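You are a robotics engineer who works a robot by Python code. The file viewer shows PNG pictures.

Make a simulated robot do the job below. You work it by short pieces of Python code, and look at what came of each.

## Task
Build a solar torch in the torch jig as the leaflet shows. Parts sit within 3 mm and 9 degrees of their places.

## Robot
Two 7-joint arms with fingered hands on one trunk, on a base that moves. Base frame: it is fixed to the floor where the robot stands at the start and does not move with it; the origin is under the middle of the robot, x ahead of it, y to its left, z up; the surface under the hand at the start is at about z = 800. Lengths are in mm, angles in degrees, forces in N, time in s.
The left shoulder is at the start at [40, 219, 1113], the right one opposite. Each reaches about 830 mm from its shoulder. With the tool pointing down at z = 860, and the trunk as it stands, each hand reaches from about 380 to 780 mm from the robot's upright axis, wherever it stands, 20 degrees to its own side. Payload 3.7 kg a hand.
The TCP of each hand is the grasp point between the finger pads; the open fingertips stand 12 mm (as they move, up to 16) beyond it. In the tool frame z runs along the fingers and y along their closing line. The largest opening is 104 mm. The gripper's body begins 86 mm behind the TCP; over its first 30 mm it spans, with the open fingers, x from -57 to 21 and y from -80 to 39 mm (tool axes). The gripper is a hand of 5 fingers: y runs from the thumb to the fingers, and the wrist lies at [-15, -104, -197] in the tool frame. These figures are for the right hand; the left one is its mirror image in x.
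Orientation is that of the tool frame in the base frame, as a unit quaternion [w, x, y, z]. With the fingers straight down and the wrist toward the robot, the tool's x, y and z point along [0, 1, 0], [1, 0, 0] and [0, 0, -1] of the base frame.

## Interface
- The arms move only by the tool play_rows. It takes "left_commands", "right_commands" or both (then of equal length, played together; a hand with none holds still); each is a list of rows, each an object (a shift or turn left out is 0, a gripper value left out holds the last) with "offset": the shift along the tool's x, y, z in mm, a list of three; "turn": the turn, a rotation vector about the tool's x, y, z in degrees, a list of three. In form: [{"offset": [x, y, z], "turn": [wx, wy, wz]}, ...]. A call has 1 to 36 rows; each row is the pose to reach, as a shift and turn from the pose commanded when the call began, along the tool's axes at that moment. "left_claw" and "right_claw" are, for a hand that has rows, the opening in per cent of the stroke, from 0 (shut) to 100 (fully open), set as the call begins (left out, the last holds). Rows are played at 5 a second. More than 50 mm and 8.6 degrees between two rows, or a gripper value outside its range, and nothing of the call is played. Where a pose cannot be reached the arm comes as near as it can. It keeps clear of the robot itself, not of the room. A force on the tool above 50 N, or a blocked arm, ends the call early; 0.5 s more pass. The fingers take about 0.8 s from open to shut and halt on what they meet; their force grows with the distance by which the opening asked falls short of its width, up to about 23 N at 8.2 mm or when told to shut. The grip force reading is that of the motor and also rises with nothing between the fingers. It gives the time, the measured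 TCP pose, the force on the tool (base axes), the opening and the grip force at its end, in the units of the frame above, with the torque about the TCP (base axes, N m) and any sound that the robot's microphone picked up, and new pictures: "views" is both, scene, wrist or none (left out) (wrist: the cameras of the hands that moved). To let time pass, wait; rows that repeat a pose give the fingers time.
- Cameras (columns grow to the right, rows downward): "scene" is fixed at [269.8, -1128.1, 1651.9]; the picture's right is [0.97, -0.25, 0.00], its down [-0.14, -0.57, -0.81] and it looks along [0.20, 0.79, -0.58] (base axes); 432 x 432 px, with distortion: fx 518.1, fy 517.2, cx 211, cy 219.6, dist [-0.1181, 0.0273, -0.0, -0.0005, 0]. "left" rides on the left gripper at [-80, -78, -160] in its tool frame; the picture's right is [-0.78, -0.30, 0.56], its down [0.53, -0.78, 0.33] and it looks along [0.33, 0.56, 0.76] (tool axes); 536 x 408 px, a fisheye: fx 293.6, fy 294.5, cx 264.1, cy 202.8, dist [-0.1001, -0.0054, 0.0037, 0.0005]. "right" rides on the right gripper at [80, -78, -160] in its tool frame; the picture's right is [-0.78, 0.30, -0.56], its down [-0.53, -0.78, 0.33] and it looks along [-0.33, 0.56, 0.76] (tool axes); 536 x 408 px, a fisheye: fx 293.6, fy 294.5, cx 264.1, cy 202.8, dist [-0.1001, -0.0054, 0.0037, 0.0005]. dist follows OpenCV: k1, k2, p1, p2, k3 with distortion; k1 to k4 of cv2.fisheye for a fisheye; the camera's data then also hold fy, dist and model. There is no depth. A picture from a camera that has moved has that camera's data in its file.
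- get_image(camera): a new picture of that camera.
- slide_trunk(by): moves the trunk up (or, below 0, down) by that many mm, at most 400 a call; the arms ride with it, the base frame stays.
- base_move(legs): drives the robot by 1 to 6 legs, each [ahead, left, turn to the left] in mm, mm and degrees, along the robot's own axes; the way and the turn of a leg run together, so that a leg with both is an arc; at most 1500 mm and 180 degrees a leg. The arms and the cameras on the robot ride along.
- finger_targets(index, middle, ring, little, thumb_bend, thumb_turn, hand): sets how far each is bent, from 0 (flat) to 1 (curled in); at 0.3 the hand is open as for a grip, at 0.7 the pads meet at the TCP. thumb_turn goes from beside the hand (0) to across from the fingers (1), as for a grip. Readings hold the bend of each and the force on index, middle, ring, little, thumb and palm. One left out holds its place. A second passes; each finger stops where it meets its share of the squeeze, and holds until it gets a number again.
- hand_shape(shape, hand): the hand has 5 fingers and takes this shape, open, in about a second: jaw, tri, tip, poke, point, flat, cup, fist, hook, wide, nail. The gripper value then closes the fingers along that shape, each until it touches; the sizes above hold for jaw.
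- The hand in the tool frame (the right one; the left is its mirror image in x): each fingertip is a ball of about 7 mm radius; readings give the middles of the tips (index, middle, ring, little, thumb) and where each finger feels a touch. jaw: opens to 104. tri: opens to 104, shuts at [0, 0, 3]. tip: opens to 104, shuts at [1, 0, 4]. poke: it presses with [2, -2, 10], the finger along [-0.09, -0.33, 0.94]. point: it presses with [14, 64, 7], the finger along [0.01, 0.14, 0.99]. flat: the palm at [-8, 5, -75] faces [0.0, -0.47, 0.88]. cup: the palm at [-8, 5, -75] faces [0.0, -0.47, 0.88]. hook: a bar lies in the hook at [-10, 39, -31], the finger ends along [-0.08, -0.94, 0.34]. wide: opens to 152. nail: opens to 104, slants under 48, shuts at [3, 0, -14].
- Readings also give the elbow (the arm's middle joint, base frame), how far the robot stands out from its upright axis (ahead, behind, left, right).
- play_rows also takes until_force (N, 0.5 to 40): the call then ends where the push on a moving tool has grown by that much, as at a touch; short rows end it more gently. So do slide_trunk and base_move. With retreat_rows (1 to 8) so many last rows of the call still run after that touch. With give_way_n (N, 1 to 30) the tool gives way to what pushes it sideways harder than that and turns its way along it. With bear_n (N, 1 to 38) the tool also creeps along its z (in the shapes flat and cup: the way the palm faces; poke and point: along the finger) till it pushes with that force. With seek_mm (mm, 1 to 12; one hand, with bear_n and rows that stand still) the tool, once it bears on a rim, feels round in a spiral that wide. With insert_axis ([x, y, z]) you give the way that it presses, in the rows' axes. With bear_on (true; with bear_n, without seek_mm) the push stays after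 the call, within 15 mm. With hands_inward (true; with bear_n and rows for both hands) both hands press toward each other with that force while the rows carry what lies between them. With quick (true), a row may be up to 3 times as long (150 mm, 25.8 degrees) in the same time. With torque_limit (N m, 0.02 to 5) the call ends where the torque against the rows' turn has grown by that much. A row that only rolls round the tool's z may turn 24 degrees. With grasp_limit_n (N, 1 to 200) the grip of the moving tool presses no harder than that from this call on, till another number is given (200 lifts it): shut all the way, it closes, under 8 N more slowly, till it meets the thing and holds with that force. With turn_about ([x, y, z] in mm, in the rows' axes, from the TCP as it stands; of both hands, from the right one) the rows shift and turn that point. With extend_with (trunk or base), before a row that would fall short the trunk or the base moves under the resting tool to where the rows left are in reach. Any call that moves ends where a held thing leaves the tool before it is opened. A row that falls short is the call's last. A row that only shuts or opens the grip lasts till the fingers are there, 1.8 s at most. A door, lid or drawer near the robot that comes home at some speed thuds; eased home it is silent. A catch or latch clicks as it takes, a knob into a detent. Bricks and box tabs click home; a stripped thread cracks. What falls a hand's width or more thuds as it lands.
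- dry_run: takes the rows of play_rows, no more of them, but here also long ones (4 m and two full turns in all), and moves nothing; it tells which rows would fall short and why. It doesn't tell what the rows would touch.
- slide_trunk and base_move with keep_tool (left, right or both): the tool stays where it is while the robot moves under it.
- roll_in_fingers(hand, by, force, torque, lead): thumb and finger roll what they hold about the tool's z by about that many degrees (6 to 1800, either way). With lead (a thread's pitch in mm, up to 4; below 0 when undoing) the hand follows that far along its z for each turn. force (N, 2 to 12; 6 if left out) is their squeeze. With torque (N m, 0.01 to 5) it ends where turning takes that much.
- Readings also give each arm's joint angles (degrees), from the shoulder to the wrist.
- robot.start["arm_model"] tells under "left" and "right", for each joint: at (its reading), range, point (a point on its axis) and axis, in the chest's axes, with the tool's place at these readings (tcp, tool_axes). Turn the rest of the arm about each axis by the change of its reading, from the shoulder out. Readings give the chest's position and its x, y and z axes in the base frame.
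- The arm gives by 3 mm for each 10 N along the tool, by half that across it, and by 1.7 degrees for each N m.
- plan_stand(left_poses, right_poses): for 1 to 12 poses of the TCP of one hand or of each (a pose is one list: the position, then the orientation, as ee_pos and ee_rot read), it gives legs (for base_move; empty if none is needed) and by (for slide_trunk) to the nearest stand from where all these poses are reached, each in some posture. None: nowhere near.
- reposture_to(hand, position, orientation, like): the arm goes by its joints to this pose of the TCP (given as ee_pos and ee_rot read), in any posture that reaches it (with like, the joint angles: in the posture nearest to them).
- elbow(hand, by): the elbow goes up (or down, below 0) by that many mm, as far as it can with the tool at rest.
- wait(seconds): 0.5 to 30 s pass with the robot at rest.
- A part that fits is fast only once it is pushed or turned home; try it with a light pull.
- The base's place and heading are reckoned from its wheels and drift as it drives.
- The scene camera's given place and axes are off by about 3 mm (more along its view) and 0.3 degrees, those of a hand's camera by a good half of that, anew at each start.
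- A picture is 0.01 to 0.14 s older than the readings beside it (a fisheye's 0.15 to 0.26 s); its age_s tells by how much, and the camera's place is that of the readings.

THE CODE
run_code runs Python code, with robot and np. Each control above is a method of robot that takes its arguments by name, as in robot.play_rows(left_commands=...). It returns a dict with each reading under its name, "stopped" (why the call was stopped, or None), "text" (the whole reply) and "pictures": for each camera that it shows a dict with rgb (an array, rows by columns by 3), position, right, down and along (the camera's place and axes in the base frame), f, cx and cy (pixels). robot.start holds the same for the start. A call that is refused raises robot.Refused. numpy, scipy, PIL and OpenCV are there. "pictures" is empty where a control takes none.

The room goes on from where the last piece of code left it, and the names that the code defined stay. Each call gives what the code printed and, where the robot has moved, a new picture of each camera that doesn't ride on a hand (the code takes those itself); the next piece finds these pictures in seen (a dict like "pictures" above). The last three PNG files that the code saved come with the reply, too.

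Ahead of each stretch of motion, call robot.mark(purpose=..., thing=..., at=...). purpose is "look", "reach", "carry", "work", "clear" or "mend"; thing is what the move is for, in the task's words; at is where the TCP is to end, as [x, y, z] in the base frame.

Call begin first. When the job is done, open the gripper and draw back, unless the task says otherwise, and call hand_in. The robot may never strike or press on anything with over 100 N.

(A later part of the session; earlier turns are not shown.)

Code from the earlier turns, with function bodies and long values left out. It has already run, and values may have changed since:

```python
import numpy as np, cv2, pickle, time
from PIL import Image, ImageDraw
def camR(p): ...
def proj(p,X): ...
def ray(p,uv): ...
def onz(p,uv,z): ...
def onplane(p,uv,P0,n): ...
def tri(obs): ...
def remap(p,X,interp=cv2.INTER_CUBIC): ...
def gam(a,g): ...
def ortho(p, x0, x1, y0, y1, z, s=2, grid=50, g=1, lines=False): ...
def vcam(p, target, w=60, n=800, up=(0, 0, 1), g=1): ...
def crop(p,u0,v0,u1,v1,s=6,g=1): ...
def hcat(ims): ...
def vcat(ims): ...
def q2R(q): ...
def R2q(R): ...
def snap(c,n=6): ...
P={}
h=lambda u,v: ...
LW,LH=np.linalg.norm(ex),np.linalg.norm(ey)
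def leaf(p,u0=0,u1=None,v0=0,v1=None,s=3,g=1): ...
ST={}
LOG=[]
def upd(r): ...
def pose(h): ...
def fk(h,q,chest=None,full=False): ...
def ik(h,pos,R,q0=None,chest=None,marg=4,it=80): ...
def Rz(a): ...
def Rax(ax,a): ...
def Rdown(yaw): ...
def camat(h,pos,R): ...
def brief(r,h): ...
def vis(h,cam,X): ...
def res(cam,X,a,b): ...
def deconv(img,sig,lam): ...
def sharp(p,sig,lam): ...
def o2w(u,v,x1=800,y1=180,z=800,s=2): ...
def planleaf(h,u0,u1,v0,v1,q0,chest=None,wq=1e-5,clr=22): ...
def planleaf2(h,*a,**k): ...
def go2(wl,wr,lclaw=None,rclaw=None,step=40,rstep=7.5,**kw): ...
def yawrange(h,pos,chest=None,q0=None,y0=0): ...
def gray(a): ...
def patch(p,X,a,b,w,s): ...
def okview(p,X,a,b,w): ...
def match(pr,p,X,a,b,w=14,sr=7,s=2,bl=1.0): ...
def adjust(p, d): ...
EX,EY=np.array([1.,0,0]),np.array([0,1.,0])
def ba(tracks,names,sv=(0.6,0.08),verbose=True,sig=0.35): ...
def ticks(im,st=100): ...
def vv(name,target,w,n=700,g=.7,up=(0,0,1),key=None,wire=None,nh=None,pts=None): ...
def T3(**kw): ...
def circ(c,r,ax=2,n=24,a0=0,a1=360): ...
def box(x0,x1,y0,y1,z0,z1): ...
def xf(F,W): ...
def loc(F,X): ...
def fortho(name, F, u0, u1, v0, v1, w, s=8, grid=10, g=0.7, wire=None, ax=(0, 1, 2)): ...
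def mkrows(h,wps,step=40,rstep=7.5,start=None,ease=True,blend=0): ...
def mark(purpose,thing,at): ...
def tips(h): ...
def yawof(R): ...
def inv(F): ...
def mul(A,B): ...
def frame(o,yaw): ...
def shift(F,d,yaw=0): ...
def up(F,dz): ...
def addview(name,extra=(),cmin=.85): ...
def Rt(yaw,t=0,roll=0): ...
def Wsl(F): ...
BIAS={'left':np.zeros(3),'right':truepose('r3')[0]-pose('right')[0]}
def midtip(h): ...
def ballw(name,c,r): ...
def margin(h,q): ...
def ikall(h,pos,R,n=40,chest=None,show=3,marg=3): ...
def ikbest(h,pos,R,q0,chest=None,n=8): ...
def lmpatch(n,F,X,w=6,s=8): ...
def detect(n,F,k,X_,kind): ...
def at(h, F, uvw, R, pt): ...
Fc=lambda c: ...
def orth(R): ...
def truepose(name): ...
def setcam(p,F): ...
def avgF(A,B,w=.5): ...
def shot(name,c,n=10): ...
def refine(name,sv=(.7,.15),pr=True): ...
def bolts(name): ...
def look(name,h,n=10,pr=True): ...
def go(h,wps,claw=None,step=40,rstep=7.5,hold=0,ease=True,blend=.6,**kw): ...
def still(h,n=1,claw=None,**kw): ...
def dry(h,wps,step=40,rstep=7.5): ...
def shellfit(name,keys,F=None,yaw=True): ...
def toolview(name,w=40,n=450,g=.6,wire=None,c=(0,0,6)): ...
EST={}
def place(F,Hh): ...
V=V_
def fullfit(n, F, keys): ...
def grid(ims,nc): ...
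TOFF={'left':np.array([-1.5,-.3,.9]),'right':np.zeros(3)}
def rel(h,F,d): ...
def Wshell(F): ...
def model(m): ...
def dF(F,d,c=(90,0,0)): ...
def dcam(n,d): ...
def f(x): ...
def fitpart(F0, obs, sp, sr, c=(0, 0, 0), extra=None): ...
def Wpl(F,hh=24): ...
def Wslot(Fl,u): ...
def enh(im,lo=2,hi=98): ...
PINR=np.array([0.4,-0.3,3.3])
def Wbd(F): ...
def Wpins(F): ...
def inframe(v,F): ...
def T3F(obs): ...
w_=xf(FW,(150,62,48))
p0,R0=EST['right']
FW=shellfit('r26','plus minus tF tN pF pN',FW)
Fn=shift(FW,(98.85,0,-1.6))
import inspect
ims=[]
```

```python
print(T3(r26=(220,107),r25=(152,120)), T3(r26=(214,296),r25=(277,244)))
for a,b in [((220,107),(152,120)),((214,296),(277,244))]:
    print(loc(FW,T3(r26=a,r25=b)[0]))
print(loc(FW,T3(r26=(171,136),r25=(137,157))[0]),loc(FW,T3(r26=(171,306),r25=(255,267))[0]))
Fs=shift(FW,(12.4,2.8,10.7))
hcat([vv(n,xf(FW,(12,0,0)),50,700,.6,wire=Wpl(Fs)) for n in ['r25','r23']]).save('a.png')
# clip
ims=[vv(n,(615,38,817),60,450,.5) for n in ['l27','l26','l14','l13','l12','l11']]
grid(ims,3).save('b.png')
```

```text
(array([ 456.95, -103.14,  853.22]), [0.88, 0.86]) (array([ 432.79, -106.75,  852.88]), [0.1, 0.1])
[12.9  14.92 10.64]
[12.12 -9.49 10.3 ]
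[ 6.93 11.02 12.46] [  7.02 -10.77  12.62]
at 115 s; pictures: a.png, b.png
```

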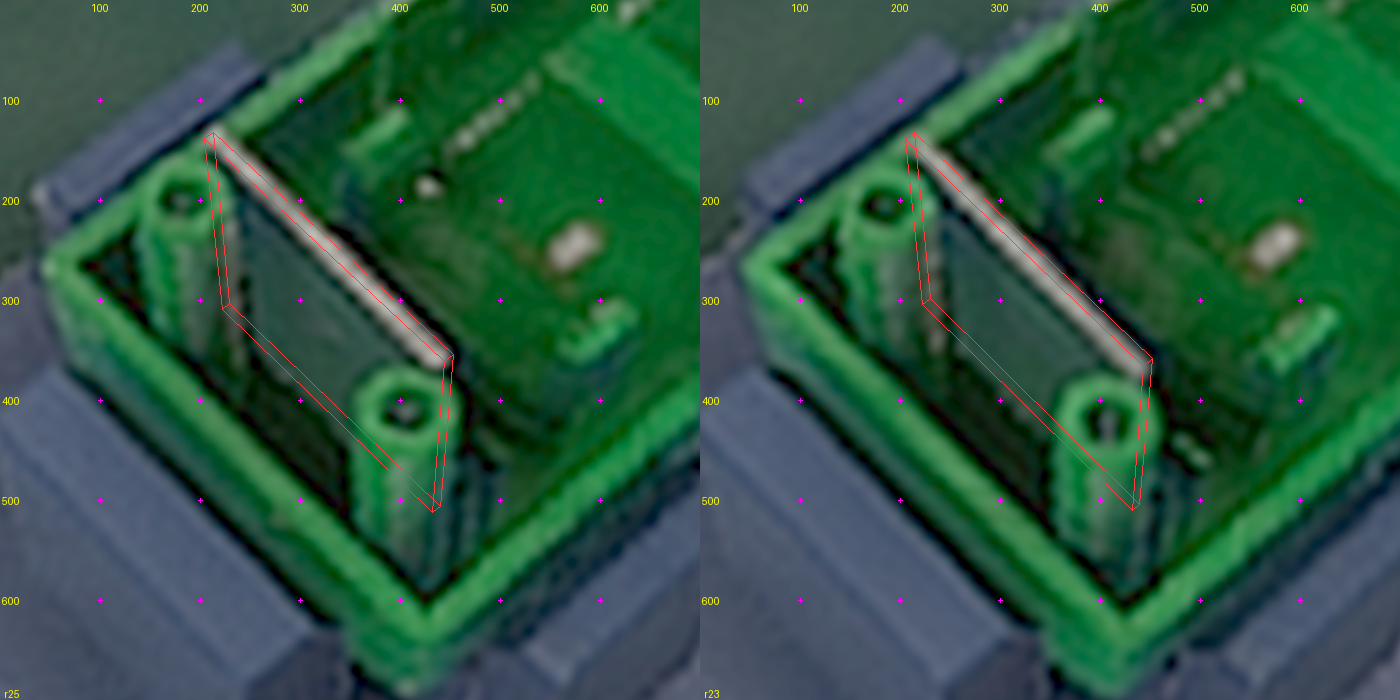

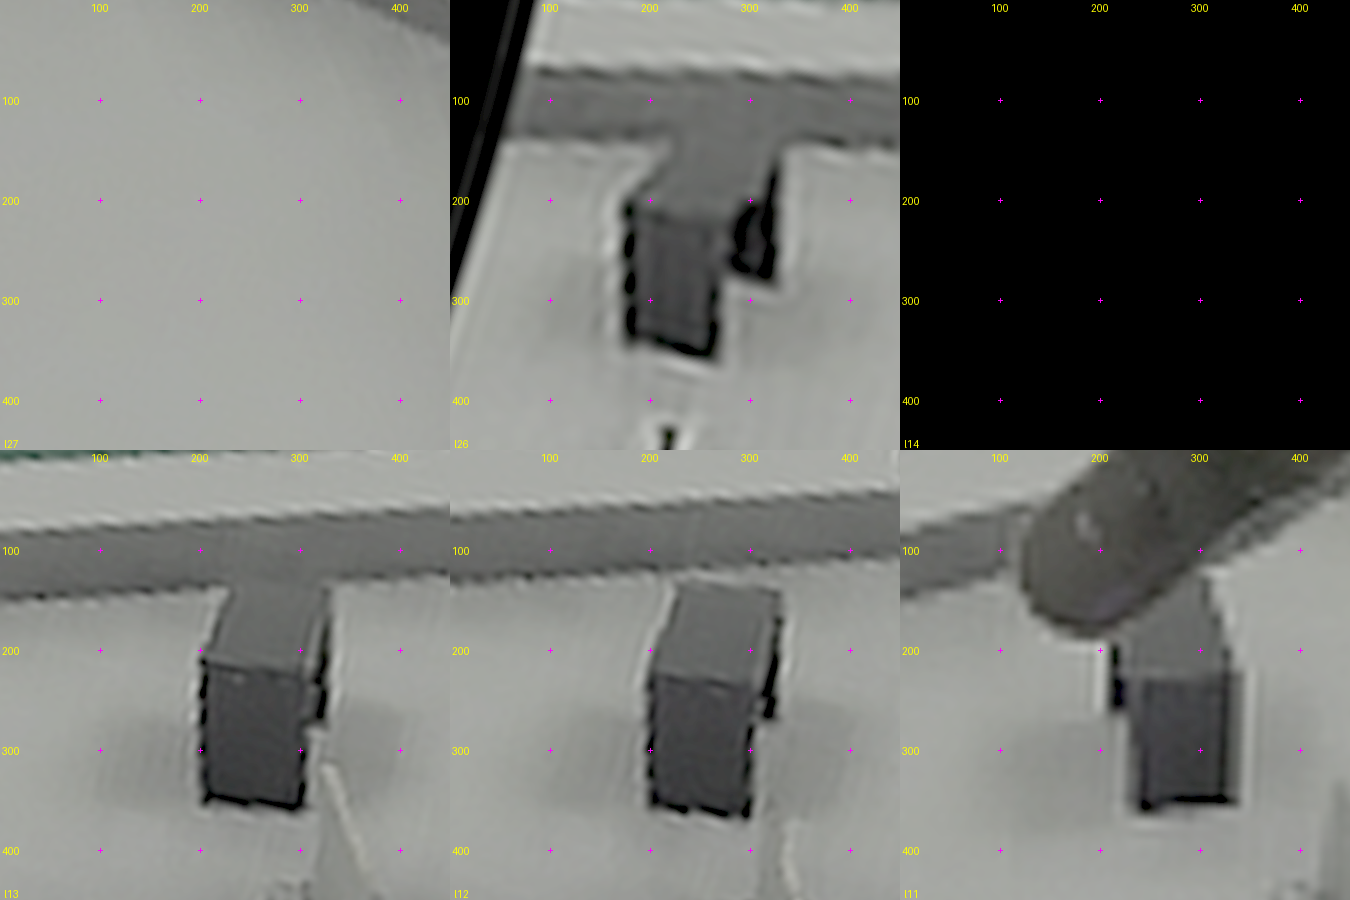

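```python
for n in P:
    try:
        c=loc(FW,P[n]['position']); 
        if np.linalg.norm(c-[12,0,0])<300: print(n,c, 'vis',okview(P[n],xf(FW,(12,0,0)),EX,EY,10))
    except Exception as e: print(n,e)
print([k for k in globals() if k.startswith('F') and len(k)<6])
```

```text
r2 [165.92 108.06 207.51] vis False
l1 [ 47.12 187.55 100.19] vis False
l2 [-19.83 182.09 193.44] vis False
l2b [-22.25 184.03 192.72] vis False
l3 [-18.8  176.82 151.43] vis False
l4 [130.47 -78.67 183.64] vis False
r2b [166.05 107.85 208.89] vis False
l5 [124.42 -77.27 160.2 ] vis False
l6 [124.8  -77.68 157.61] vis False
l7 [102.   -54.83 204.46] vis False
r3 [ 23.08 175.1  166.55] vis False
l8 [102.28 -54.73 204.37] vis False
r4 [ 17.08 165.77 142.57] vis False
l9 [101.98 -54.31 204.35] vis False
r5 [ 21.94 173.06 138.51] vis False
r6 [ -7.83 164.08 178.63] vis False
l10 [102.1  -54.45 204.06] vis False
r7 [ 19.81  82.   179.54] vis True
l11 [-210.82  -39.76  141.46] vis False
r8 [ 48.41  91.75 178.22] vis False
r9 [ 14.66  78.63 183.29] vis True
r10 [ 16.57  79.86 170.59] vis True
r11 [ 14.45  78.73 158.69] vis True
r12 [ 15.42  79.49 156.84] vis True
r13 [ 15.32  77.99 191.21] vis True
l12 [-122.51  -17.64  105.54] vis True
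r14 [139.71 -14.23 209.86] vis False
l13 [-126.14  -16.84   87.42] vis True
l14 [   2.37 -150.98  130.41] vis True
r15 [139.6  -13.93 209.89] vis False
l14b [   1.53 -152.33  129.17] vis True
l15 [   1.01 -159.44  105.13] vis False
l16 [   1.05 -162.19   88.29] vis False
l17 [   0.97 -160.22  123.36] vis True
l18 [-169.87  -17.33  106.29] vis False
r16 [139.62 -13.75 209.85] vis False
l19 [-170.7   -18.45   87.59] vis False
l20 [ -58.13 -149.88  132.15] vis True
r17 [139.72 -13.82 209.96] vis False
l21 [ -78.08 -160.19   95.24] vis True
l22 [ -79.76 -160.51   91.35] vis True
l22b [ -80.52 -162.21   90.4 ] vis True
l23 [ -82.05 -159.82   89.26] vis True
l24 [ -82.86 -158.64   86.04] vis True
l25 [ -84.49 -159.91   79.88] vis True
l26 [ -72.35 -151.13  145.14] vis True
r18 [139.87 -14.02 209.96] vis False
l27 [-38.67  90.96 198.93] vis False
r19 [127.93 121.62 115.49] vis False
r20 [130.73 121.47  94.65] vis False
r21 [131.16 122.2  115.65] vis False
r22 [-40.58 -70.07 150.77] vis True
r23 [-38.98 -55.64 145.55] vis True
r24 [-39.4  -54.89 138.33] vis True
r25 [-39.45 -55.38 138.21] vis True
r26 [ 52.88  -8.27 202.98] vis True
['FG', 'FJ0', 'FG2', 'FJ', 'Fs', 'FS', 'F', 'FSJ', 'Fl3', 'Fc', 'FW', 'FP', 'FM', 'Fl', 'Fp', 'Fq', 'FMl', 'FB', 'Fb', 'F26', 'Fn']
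at 115 s; pictures: none, as the robot has not moved
```

```python
ims=[fortho(n,FW,-5,35,-22,22,-1.5,s=11,grid=5,g=.55) for n in ['r7','r13','r26','l14b','l20','r25']]
grid(ims,3).save('a.png')
```

```text
at 115 s; pictures: a.png
```

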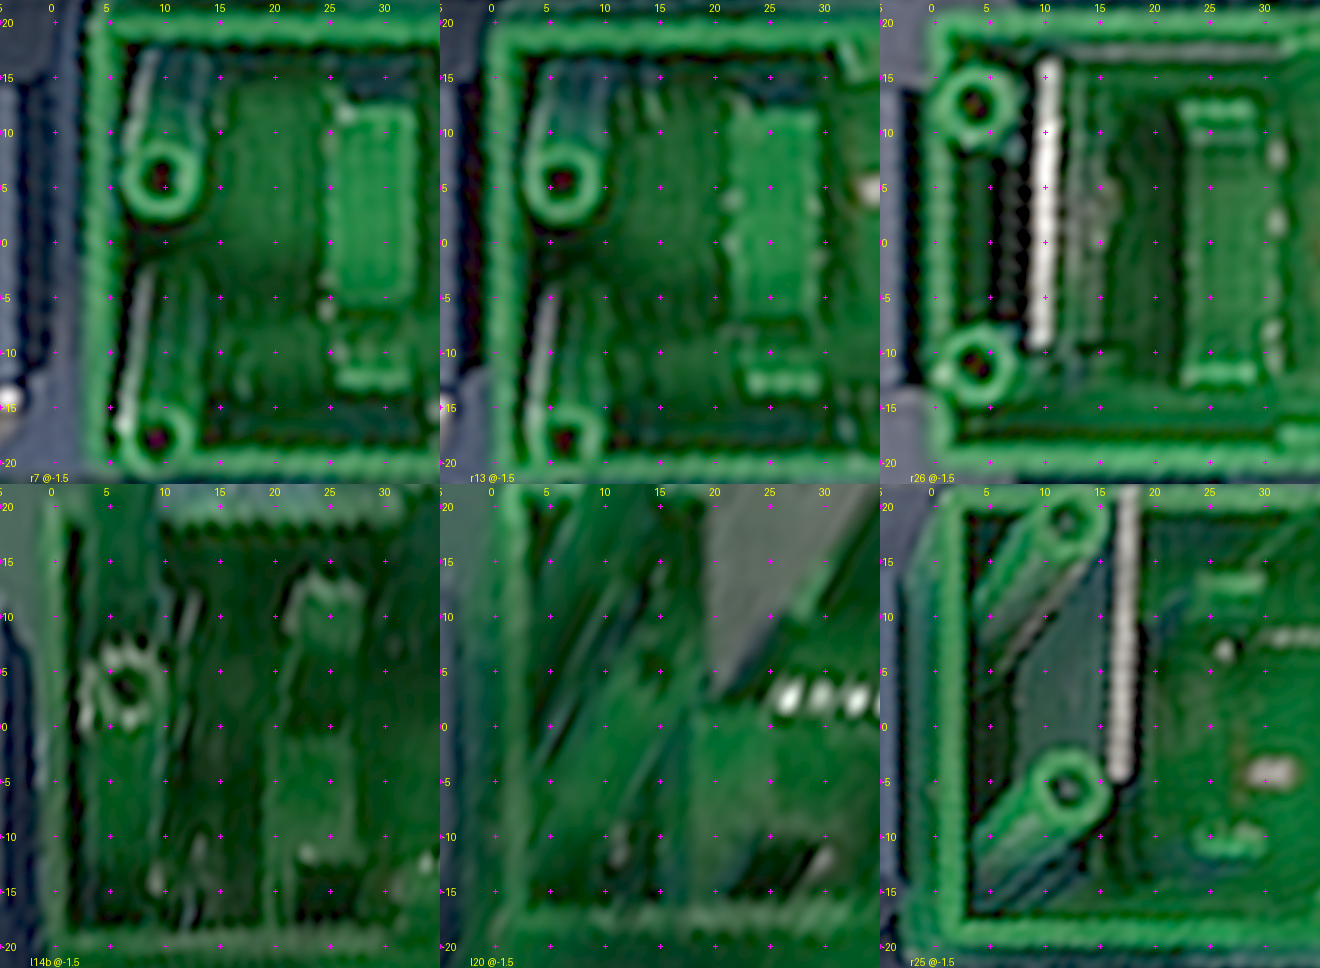

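```python
ti=np.array(ST['left_fingertips'][0])+TOFF['left']; print(ST['left_fingertips'],ti)
Rn=Rt(10.3)
def tipat(F,uvw,R,t): return xf(F,np.array(uvw,float))-R@t
pA=tipat(FW,(14.3,25,20),Rn,ti); print(pA)
wps=[(pA+[25,25,14],Rt(8)),(pA,Rn,25)]
dry('left',wps)
mark('mend','steel contact',tipat(FW,(14.3,17.7,11.5),Rn,ti))
go('left',wps,hold=1)
T=look('l28','left')
shot('r27','right'); addview('r27'); bolts('r27'); refine('r27')
ti=np.array(ST['left_fingertips'][0])+TOFF['left']
c=xf(T,ti); print(loc(FW,c))
Fs=shift(FW,(12.5,2.7,10.5))
hcat([vv(n,xf(FW,(12,10,10)),70,650,.6,wire=Wpl(Fs)+Wshell(FW)+[ballw(n,c,6)]) for n in ['l28','r27']]).save('a.png')
```

```text
[[0.5, 29.8, 3.3], [7.5, -4.0, -47.7], [25.8, -7.1, -56.0], [35.0, -8.4, -62.3], [-0.5, -31.9, 3.3]] [-1.  29.5  4.2]
[ 437.91 -106.99  866.78]
8 rows: every row is in reach
left fingertips at the last pose, as now bent (base frame): [[469.0, -101.0, 862.0], [434.0, -100.0, 913.0], [428.0, -84.0, 922.0], [425.0, -73.0, 928.0], [408.0, -112.0, 863.0]]
[117.5] stop=None pos=[440.5, -106.0, 866.1] F=[-0.1, 0.1, -0.4] T=[0.03, 0.0, -0.01] gap=46.6 gf=0.0 ff=[0.0, 0.0, 0.0, 0.0, 0.0, 0.1]
    left joints allow a turn about the tool's z of: [80.0, -40.0]
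l28 40 before 1.30 after 0.18 [ 1.34  0.78 -0.3  -0.19  0.05  0.02]
  true [ 439.88 -104.72  866.67] bias [-0.62  1.28  0.57] yaw 10.2 bolts 1
r27 92 before 0.74 after 0.19 [-0.7  -0.79 -0.2   0.02  0.04  0.03]
[12.44 27.37 20.07]
at 118 s; pictures: scene, a.png
```

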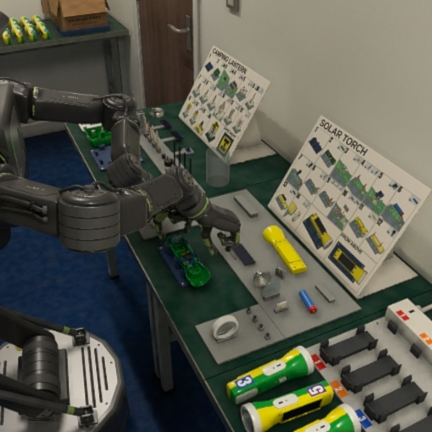

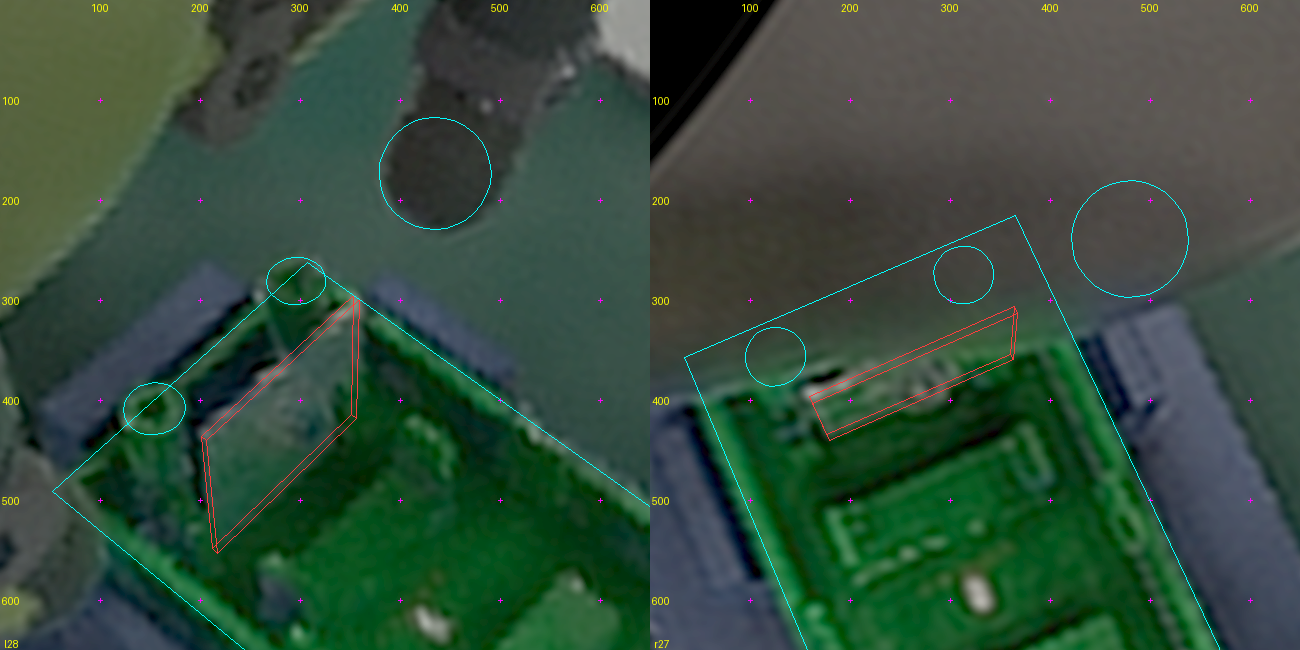

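```python
p1=tipat(FW,(14.2,23.5,11.8),Rn,ti); p2=tipat(FW,(14.2,18.2,11.5),Rn,ti)
go('left',[(p1,Rn,5),(p2,Rn,2)],hold=1,ease=False,blend=.3,until_force=4)
T=look('l29','left')
ti=np.array(ST['left_fingertips'][0])+TOFF['left']
c=xf(T,ti); print(loc(FW,c))
Fs=shift(FW,(12.4,0,10.5))
hcat([vv(n,xf(FW,(12,5,5)),55,650,.6,wire=Wpl(Fs)+Wshell(FW)+[ballw(n,c,6)]) for n in ['l28','l29']]).save('a.png')
hcat([vv(n,xf(FW,(12,5,5)),55,650,.6) for n in ['l28','l29']]).save('b.png')
```

```text
[118.9] stop=None pos=[430.5, -109.9, 858.4] F=[0.9, -0.1, 0.7] T=[0.03, 0.02, 0.01] gap=46.6 gf=0.0 ff=[0.0, 0.0, 0.0, 0.0, 0.0, 0.1]
    left joints allow a turn about the tool's z of: [80.0, -50.0]
l29 40 before 0.65 after 0.16 [-0.34  0.39 -0.45 -0.06 -0.02  0.02]
  true [ 431.25 -109.21  859.04] bias [0.75 0.69 0.64] yaw 10.2 bolts 1
[15.34 18.05 12.28]
at 119 s; pictures: scene, a.png, b.png
```

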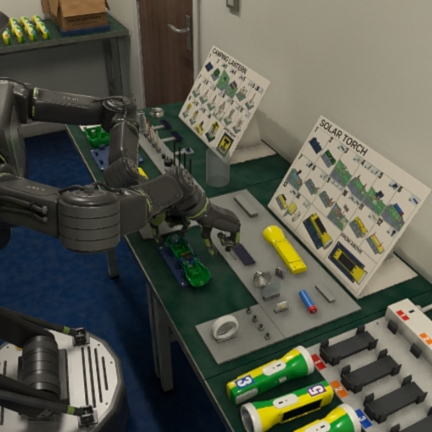

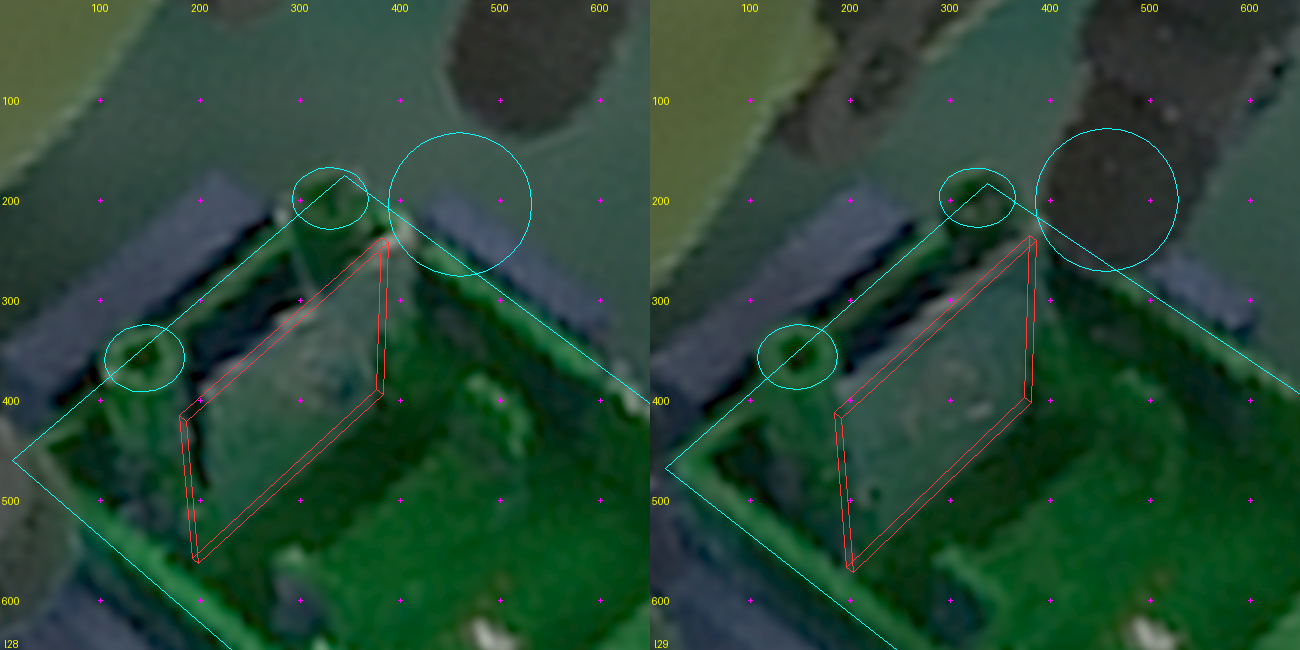

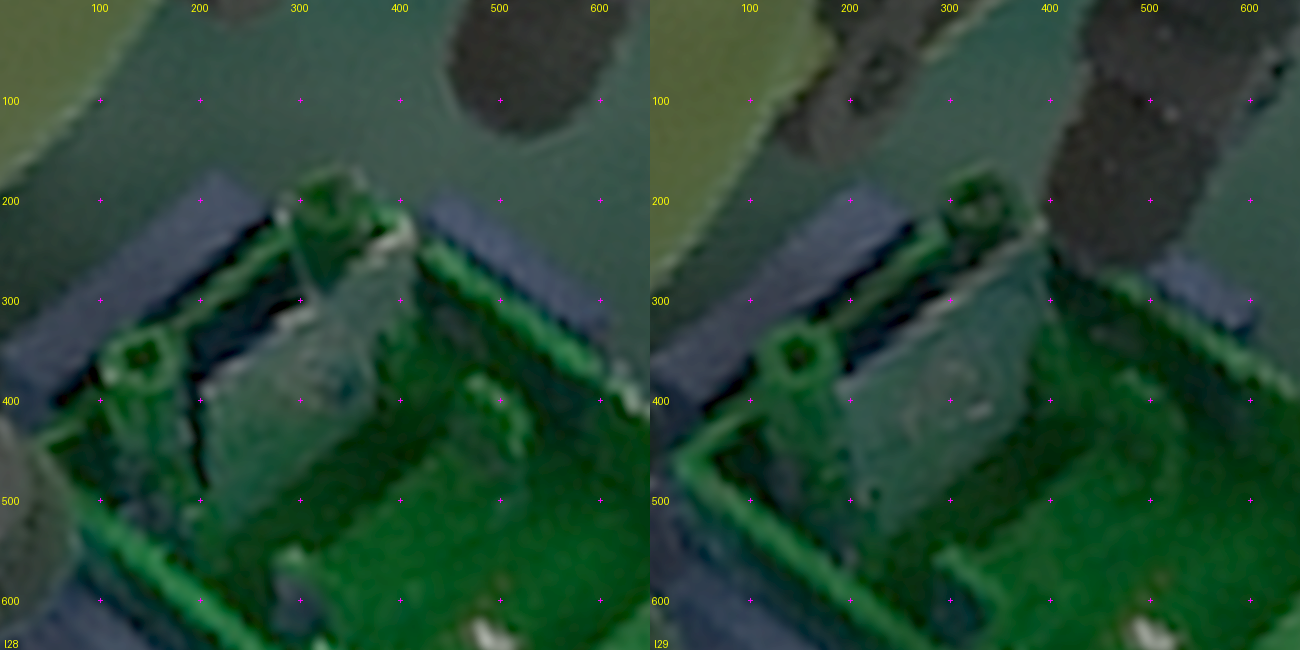

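```python
def onF(k,uv,F,val,ax=2):
    return loc(F,onplane(V[k],np.array(uv,float),xf(F,np.eye(3)[ax]*val),F[1][:,ax]))
for k,uvs in [('l28',[(205,386),(404,222),(143,356),(327,205)]),('l29',[(190,384),(390,223),(147,356),(325,207)])]:
    print(k,[onF(k,uv,FW,w) for uv,w in zip(uvs,[10.5,10.5,12.6,12.6])])
hcat([enh(fortho(n,FW,-2,28,-20,22,10.5,s=18,grid=5,g=.6)) for n in ['l28','l29']]).save('a.png')
```

```text
l28 [array([11.53, -8.61, 10.5 ]), array([12.3 , 14.48, 10.5 ]), array([  6.89, -10.87,  12.6 ]), array([ 7.4 , 10.21, 12.6 ])]
l29 [array([10.42, -9.64, 10.5 ]), array([11.82, 13.6 , 10.5 ]), array([  7.03, -10.92,  12.6 ]), array([ 7.67, 10.02, 12.6 ])]
at 119 s; pictures: a.png
```

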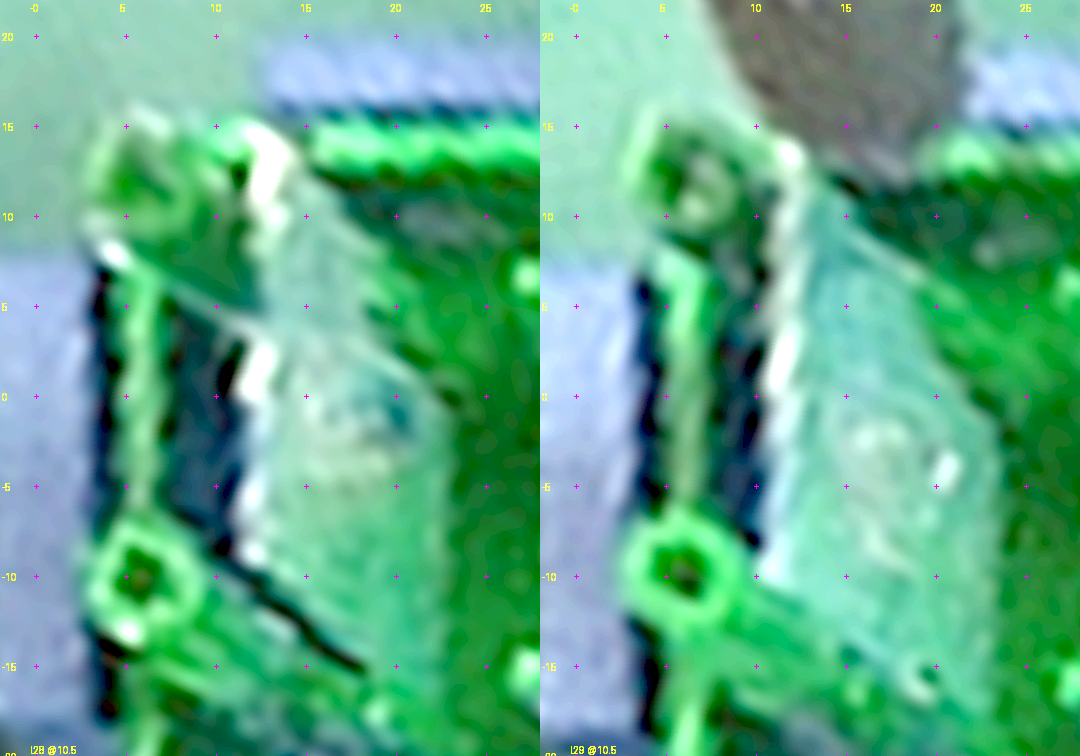

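```python
go('left',[(rel('left',FW,(-1.3,2.0,-.7))[0],Rn,3),(rel('left',FW,(-1.3,-1.0,-.7))[0],Rn,1.6)],hold=1,ease=False,blend=0,until_force=4)
T=look('l30','left')
ti=np.array(ST['left_fingertips'][0])+TOFF['left']
c=xf(T,ti); print(loc(FW,c))
hcat([enh(fortho(n,FW,-2,28,-20,22,10.5,s=18,grid=5,g=.6)) for n in ['l29','l30']]).save('a.png')
```

```text
[121.1] stop=None pos=[429.9, -108.8, 856.4] F=[0.8, 0.4, 0.2] T=[-0.05, -0.04, -0.03] gap=47.0 gf=0.0 ff=[0.9, 0.0, 0.0, 0.0, 0.0, 0.0]
    left joints allow a turn about the tool's z of: [80.0, -50.0]
l30 40 before 0.56 after 0.12 [ 0.79  0.64 -0.14 -0.03  0.01 -0.03]
  true [ 430.58 -107.96  857.8 ] bias [0.68 0.84 1.4 ] yaw 10.2 bolts 1
[13.37 18.62 10.43]
at 121 s; pictures: scene, a.png
```

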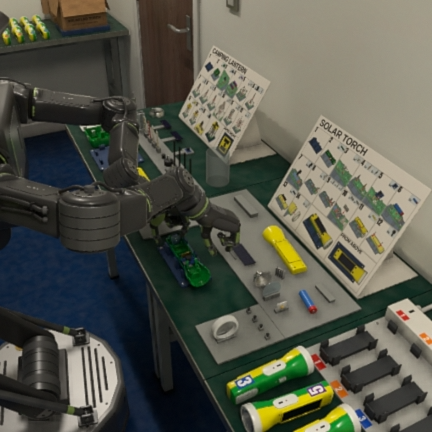

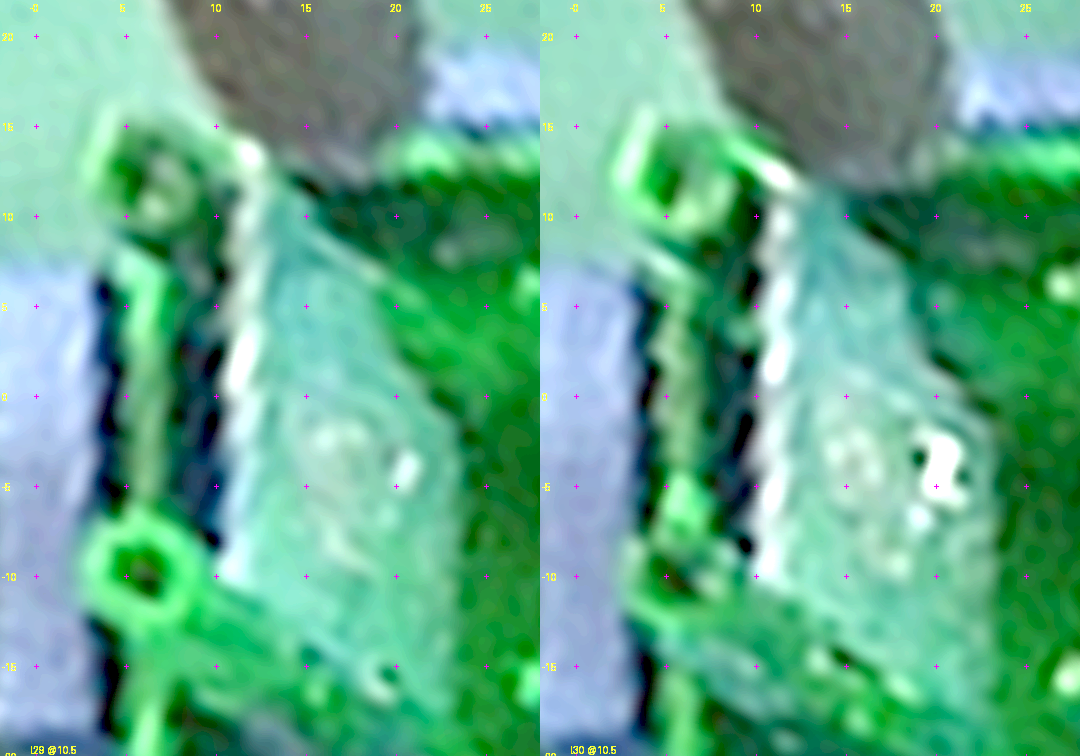

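```python
print(LW,LH)
a=leaf(P['l1'],s=2.2,g=1); a.save('a.png')
ims=[vv(n,(615,38,817),60,450,.5) for n in ['l26','l13','l12','l11','l18','l19','l2','l3','l1']]
grid(ims,3).save('b.png')
```

```text
411.95964432057104 296.77626286800387
at 121 s; pictures: a.png, b.png
```

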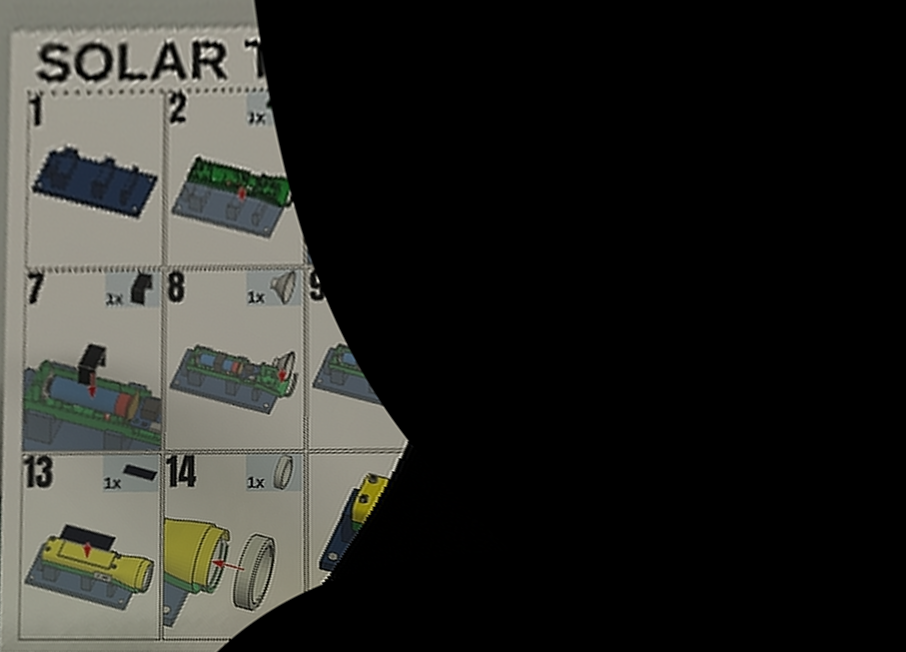

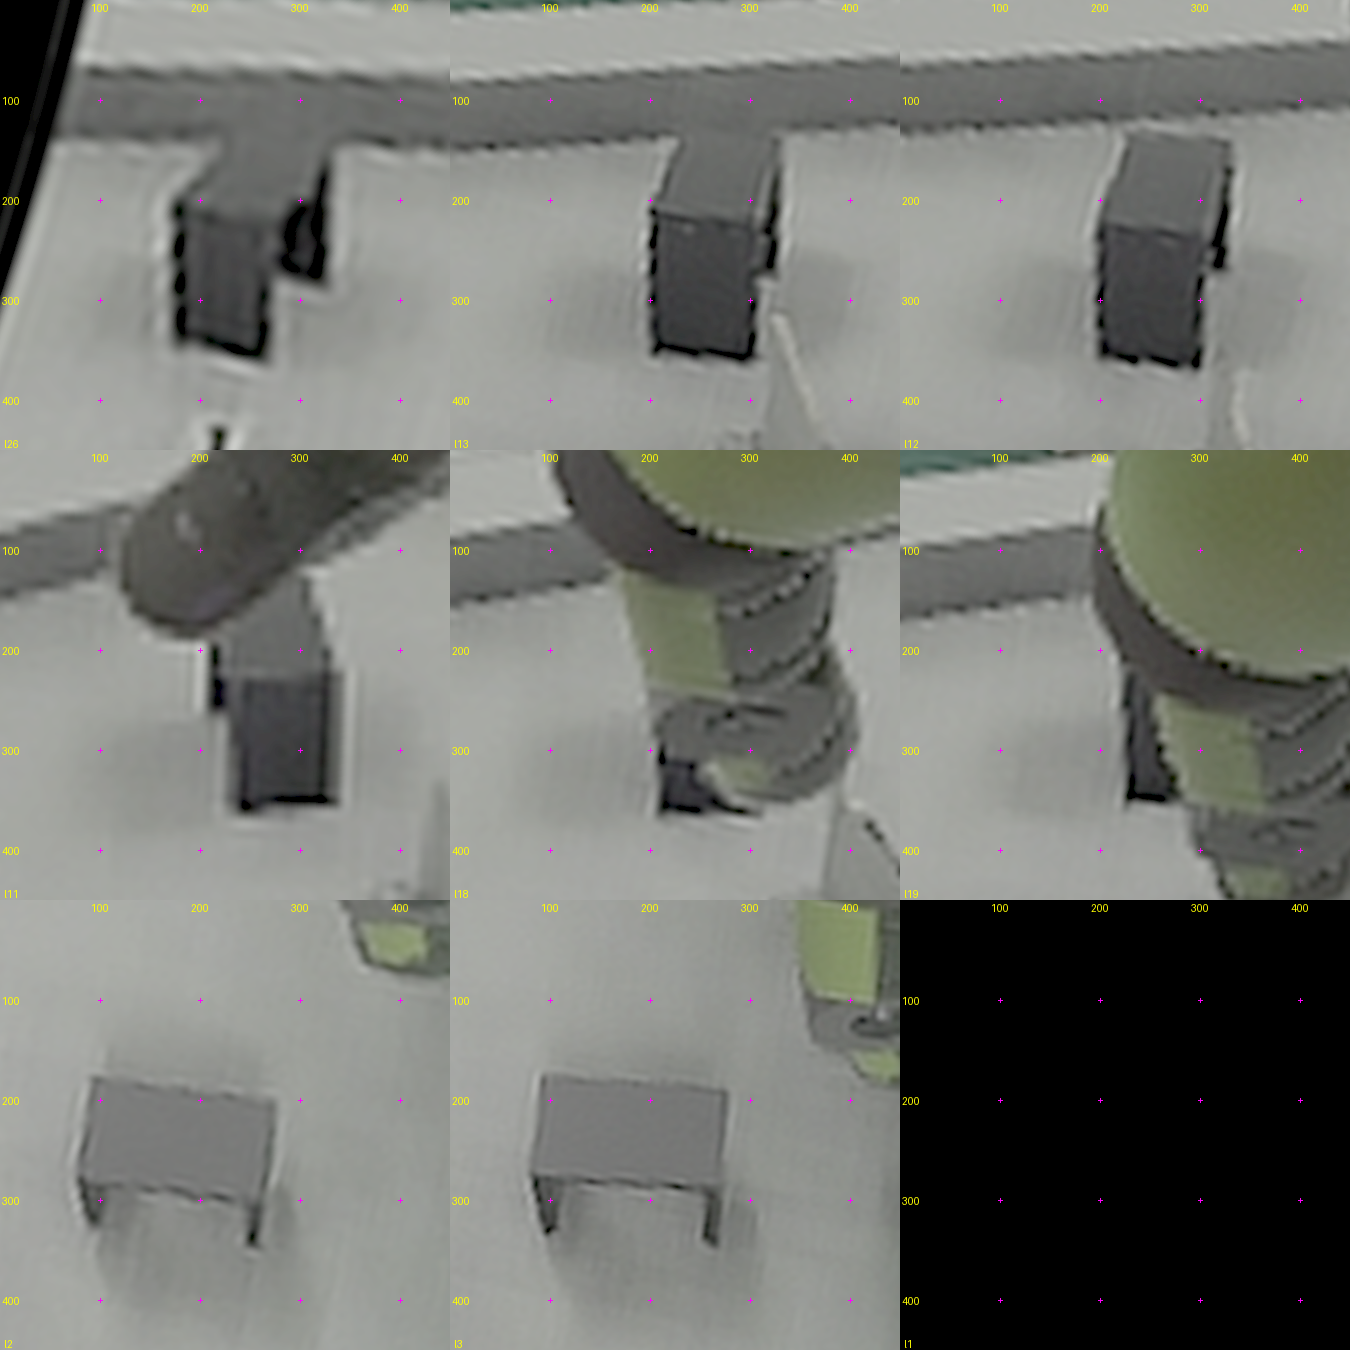

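```python
C=[T3(l3=a,l12=b) for a,b in [((93,175),(202,222)),((278,187),(227,131)),((270,289),(332,142)),((80,276),(302,233)),((100,333),(298,367))]]
for c in C: print(c)
X=np.array([c[0] for c in C[:4]]); cc=X.mean(0); d=(X[1]+X[2]-X[0]-X[3])/2; print(cc,np.linalg.norm(d),np.degrees(np.arctan2(d[1],d[0])),np.linalg.norm((X[0]+X[1]-X[2]-X[3])/2))
a=leaf(P['l1'],10,140,120,207,s=9,g=.8); a.save('a.png')
b=leaf(P['r1'],140,275,113,202,s=9,g=.8); b.save('b.png')
```

```text
(array([598.31,  40.23, 827.79]), [4.82, 4.98])
(array([621.81,  38.09, 827.47]), [0.13, 0.13])
(array([619.82,  24.13, 827.43]), [0.63, 0.58])
(array([596.54,  27.3 , 827.42]), [0.47, 0.47])
(array([597.41,  27.41, 806.75]), [0.3, 0.32])
[609.12  32.44 827.53] 23.5402354772923 -6.478023043117247 13.573147519154693
at 121 s; pictures: a.png, b.png
```

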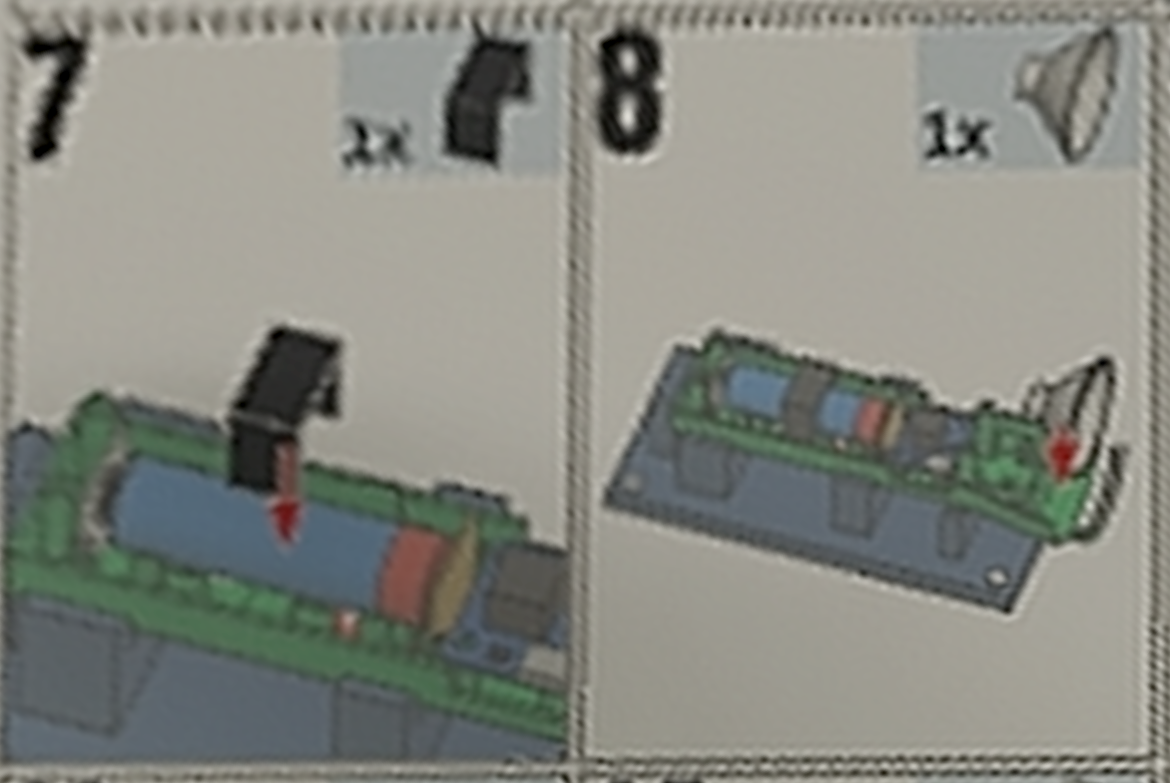

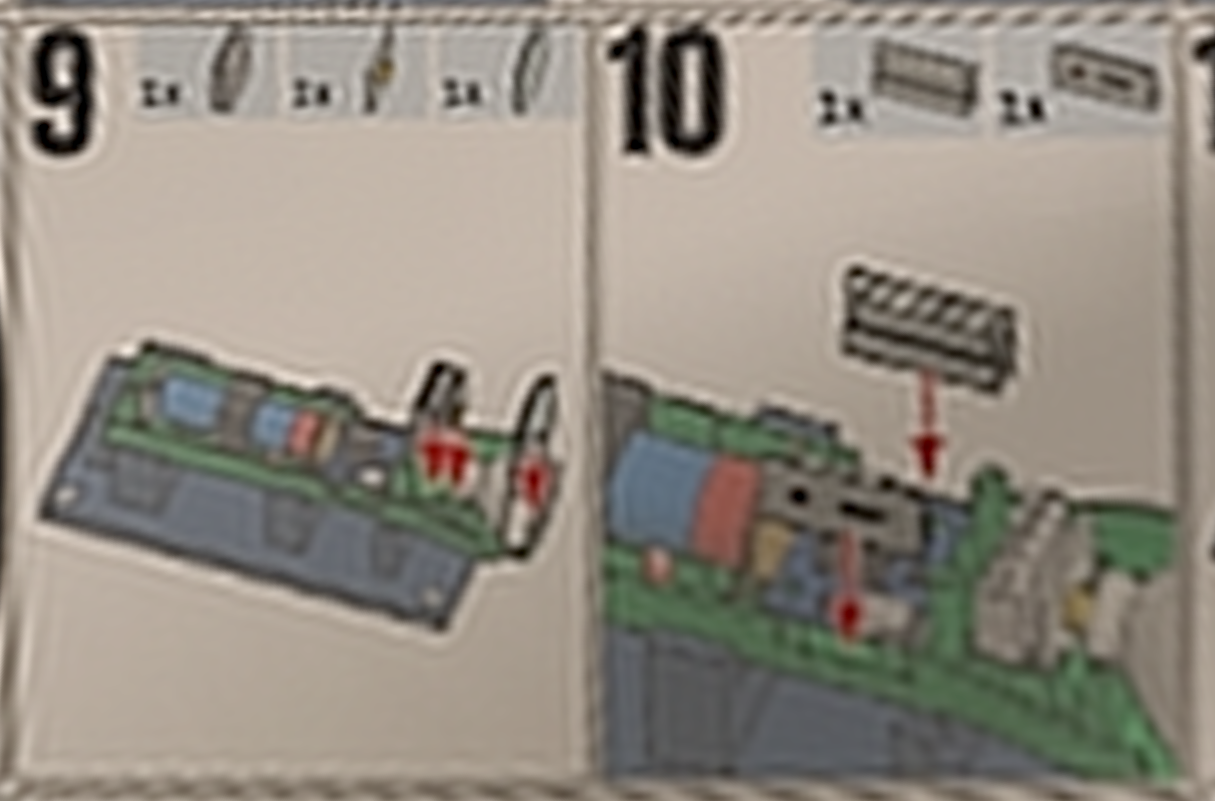

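```python
FC=frame((609.1,32.4,827.5),-6.5)
PINL=np.array([-0.3,0.8,3.6])+TOFF['left']
Rc=Rt(-6.5)
pC=xf(FC,(0,0,-3))-Rc@PINL
wps=[(rel('left',FW,(1,3.5,3))[0],Rn,12),(rel('left',FW,(1,6,28))[0],Rn,30),(pC+[-15,-15,50],Rt(-5)),(pC+[0,0,22],Rc,25)]
mark('clear','steel contact',pC+[0,0,22])
go('left',wps,hold=1,blend=.4)
look('l31','left')
look('r28','right')
F28=shellfit('r28','plus minus tF tN pF pN',FW)
hcat([fortho('r28',F28,-5,35,-22,22,10.7,s=15,grid=5,g=.7),vv('l31',FC[0]-[0,0,8],60,660,.5,wire=xf(FC,box(-11.75,11.75,-6.9,6.9,-20.8,0)))]).save('a.png')
```

```text
[123.3] stop=None pos=[608.3, 33.0, 847.6] F=[-0.4, 0.6, 0.7] T=[0.0, 0.03, 0.0] gap=46.6 gf=0.0 ff=[0.0, 0.0, 0.1, 0.0, 0.1, 0.1]
    left joints allow a turn about the tool's z of: [30.0, -80.0]
l31 36 before 1.37 after 0.32 [-0.61 -2.19 -0.01  0.16 -0.15 -0.17]
  true [605.96  33.36 849.07] bias [-2.34  0.36  1.47] yaw -6.1 bolts 0
r28 95 before 0.61 after 0.21 [-0.48 -0.27 -0.01  0.03  0.01  0.04]
  true [ 527.28 -229.18  890.84] bias [-0.42 -1.38  0.44] yaw 5.6 bolts 2
r28 shell at [-0.74 -1.07 -1.72] yaw 0.15 {'plus': [0.1, -0.1], 'minus': [-0.0, -0.0], 'tF': [-0.1, 0.1], 'tN': [0.0, -0.0], 'pF': [0.0, 0.1], 'pN': [0.0, -0.1]}
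at 123 s; pictures: scene, a.png
```

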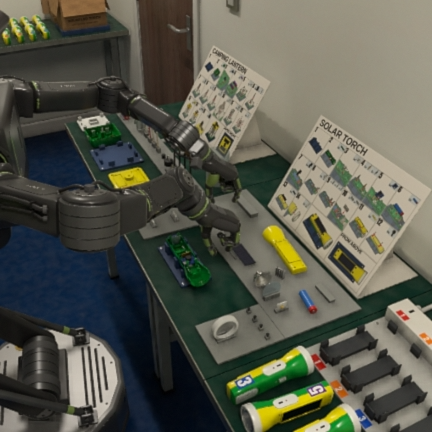

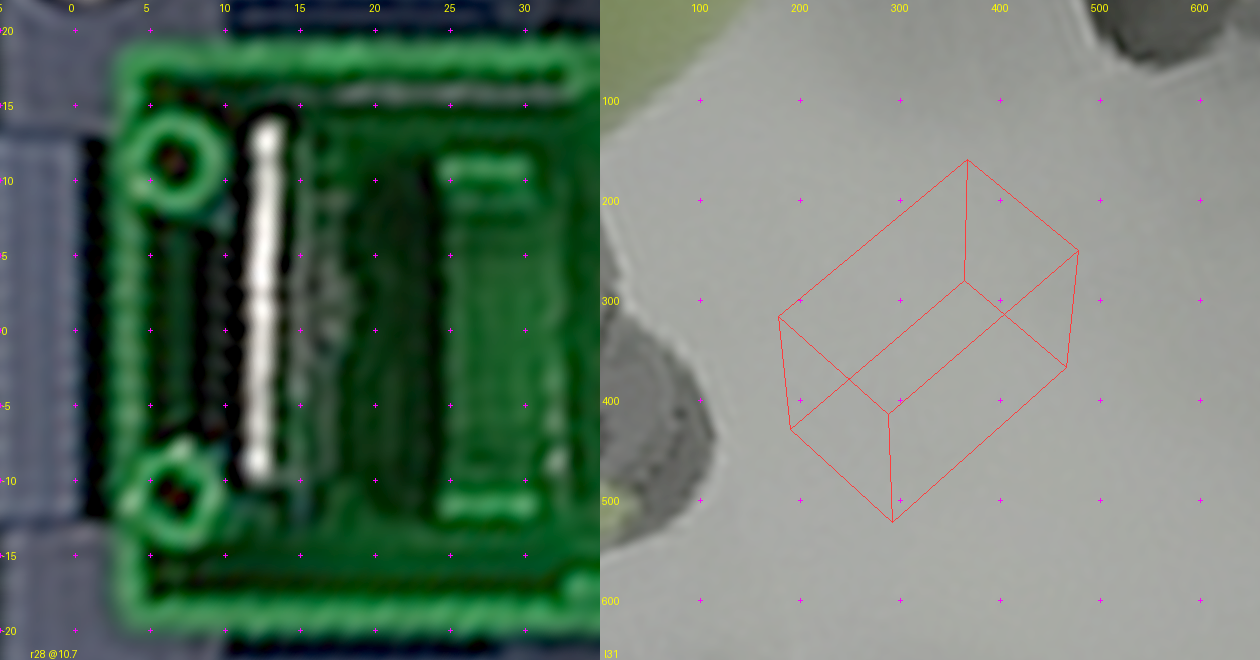

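```python
ims=[Image.fromarray(gam(P[n]['rgb'],.7)).resize((804,612)) for n in ['l26','l27','l31']]
grid(ims+[Image.fromarray(gam(P['r28']['rgb'],.7)).resize((804,612))],2).save('a.png')
shot('s5','scene')
hcat([vv(n,(600,30,817),260,450,.7) for n in ['s3','s4','s5']]).save('b.png')
for l in LOG[-22:]:
    if l[0]=='left': print([ (np.round(w[0]).tolist(),round(yawof(w[1]))) for w in l[1]], l[2][:0])
```

```text
[([530.0, -12.0, 892.0], -79), ([555.0, 23.0, 850.0], -79)] 
[([555.0, 25.0, 843.0], -79), ([555.0, 25.0, 831.0], -79)] 
[([554.0, 23.0, 846.0], -79), ([544.0, 11.0, 887.0], -79), ([456.0, -114.0, 904.0], -79), ([443.0, -113.0, 898.0], -79), ([443.0, -113.0, 878.0], -79)] 
[([442.0, -110.0, 876.0], -78), ([442.0, -106.0, 869.0], -78)] 
[([441.0, -105.0, 868.0], -78), ([441.0, -105.0, 854.0], -78)] 
[([441.0, -104.0, 865.0], -78), ([441.0, -104.0, 856.0], -78)] 
[([441.0, -104.0, 858.0], -78)] 
[([441.0, -103.0, 852.0], -78)] 
[([440.0, -101.0, 868.0], -78), ([440.0, -101.0, 894.0], -78)] 
[([470, -50, 905], -60), ([600, 45, 880], 2)] 
[([463.0, -82.0, 881.0], 8), ([438.0, -107.0, 867.0], 10)] 
[([436.0, -107.0, 859.0], 10), ([431.0, -108.0, 858.0], 10)] 
[([433.0, -108.0, 858.0], 10), ([430.0, -108.0, 858.0], 10)] 
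[([434.0, -108.0, 861.0], 10), ([437.0, -108.0, 886.0], 10), ([594.0, 19.0, 879.0], -5), ([609.0, 34.0, 851.0], -6)]
at 123 s; pictures: a.png, b.png
```

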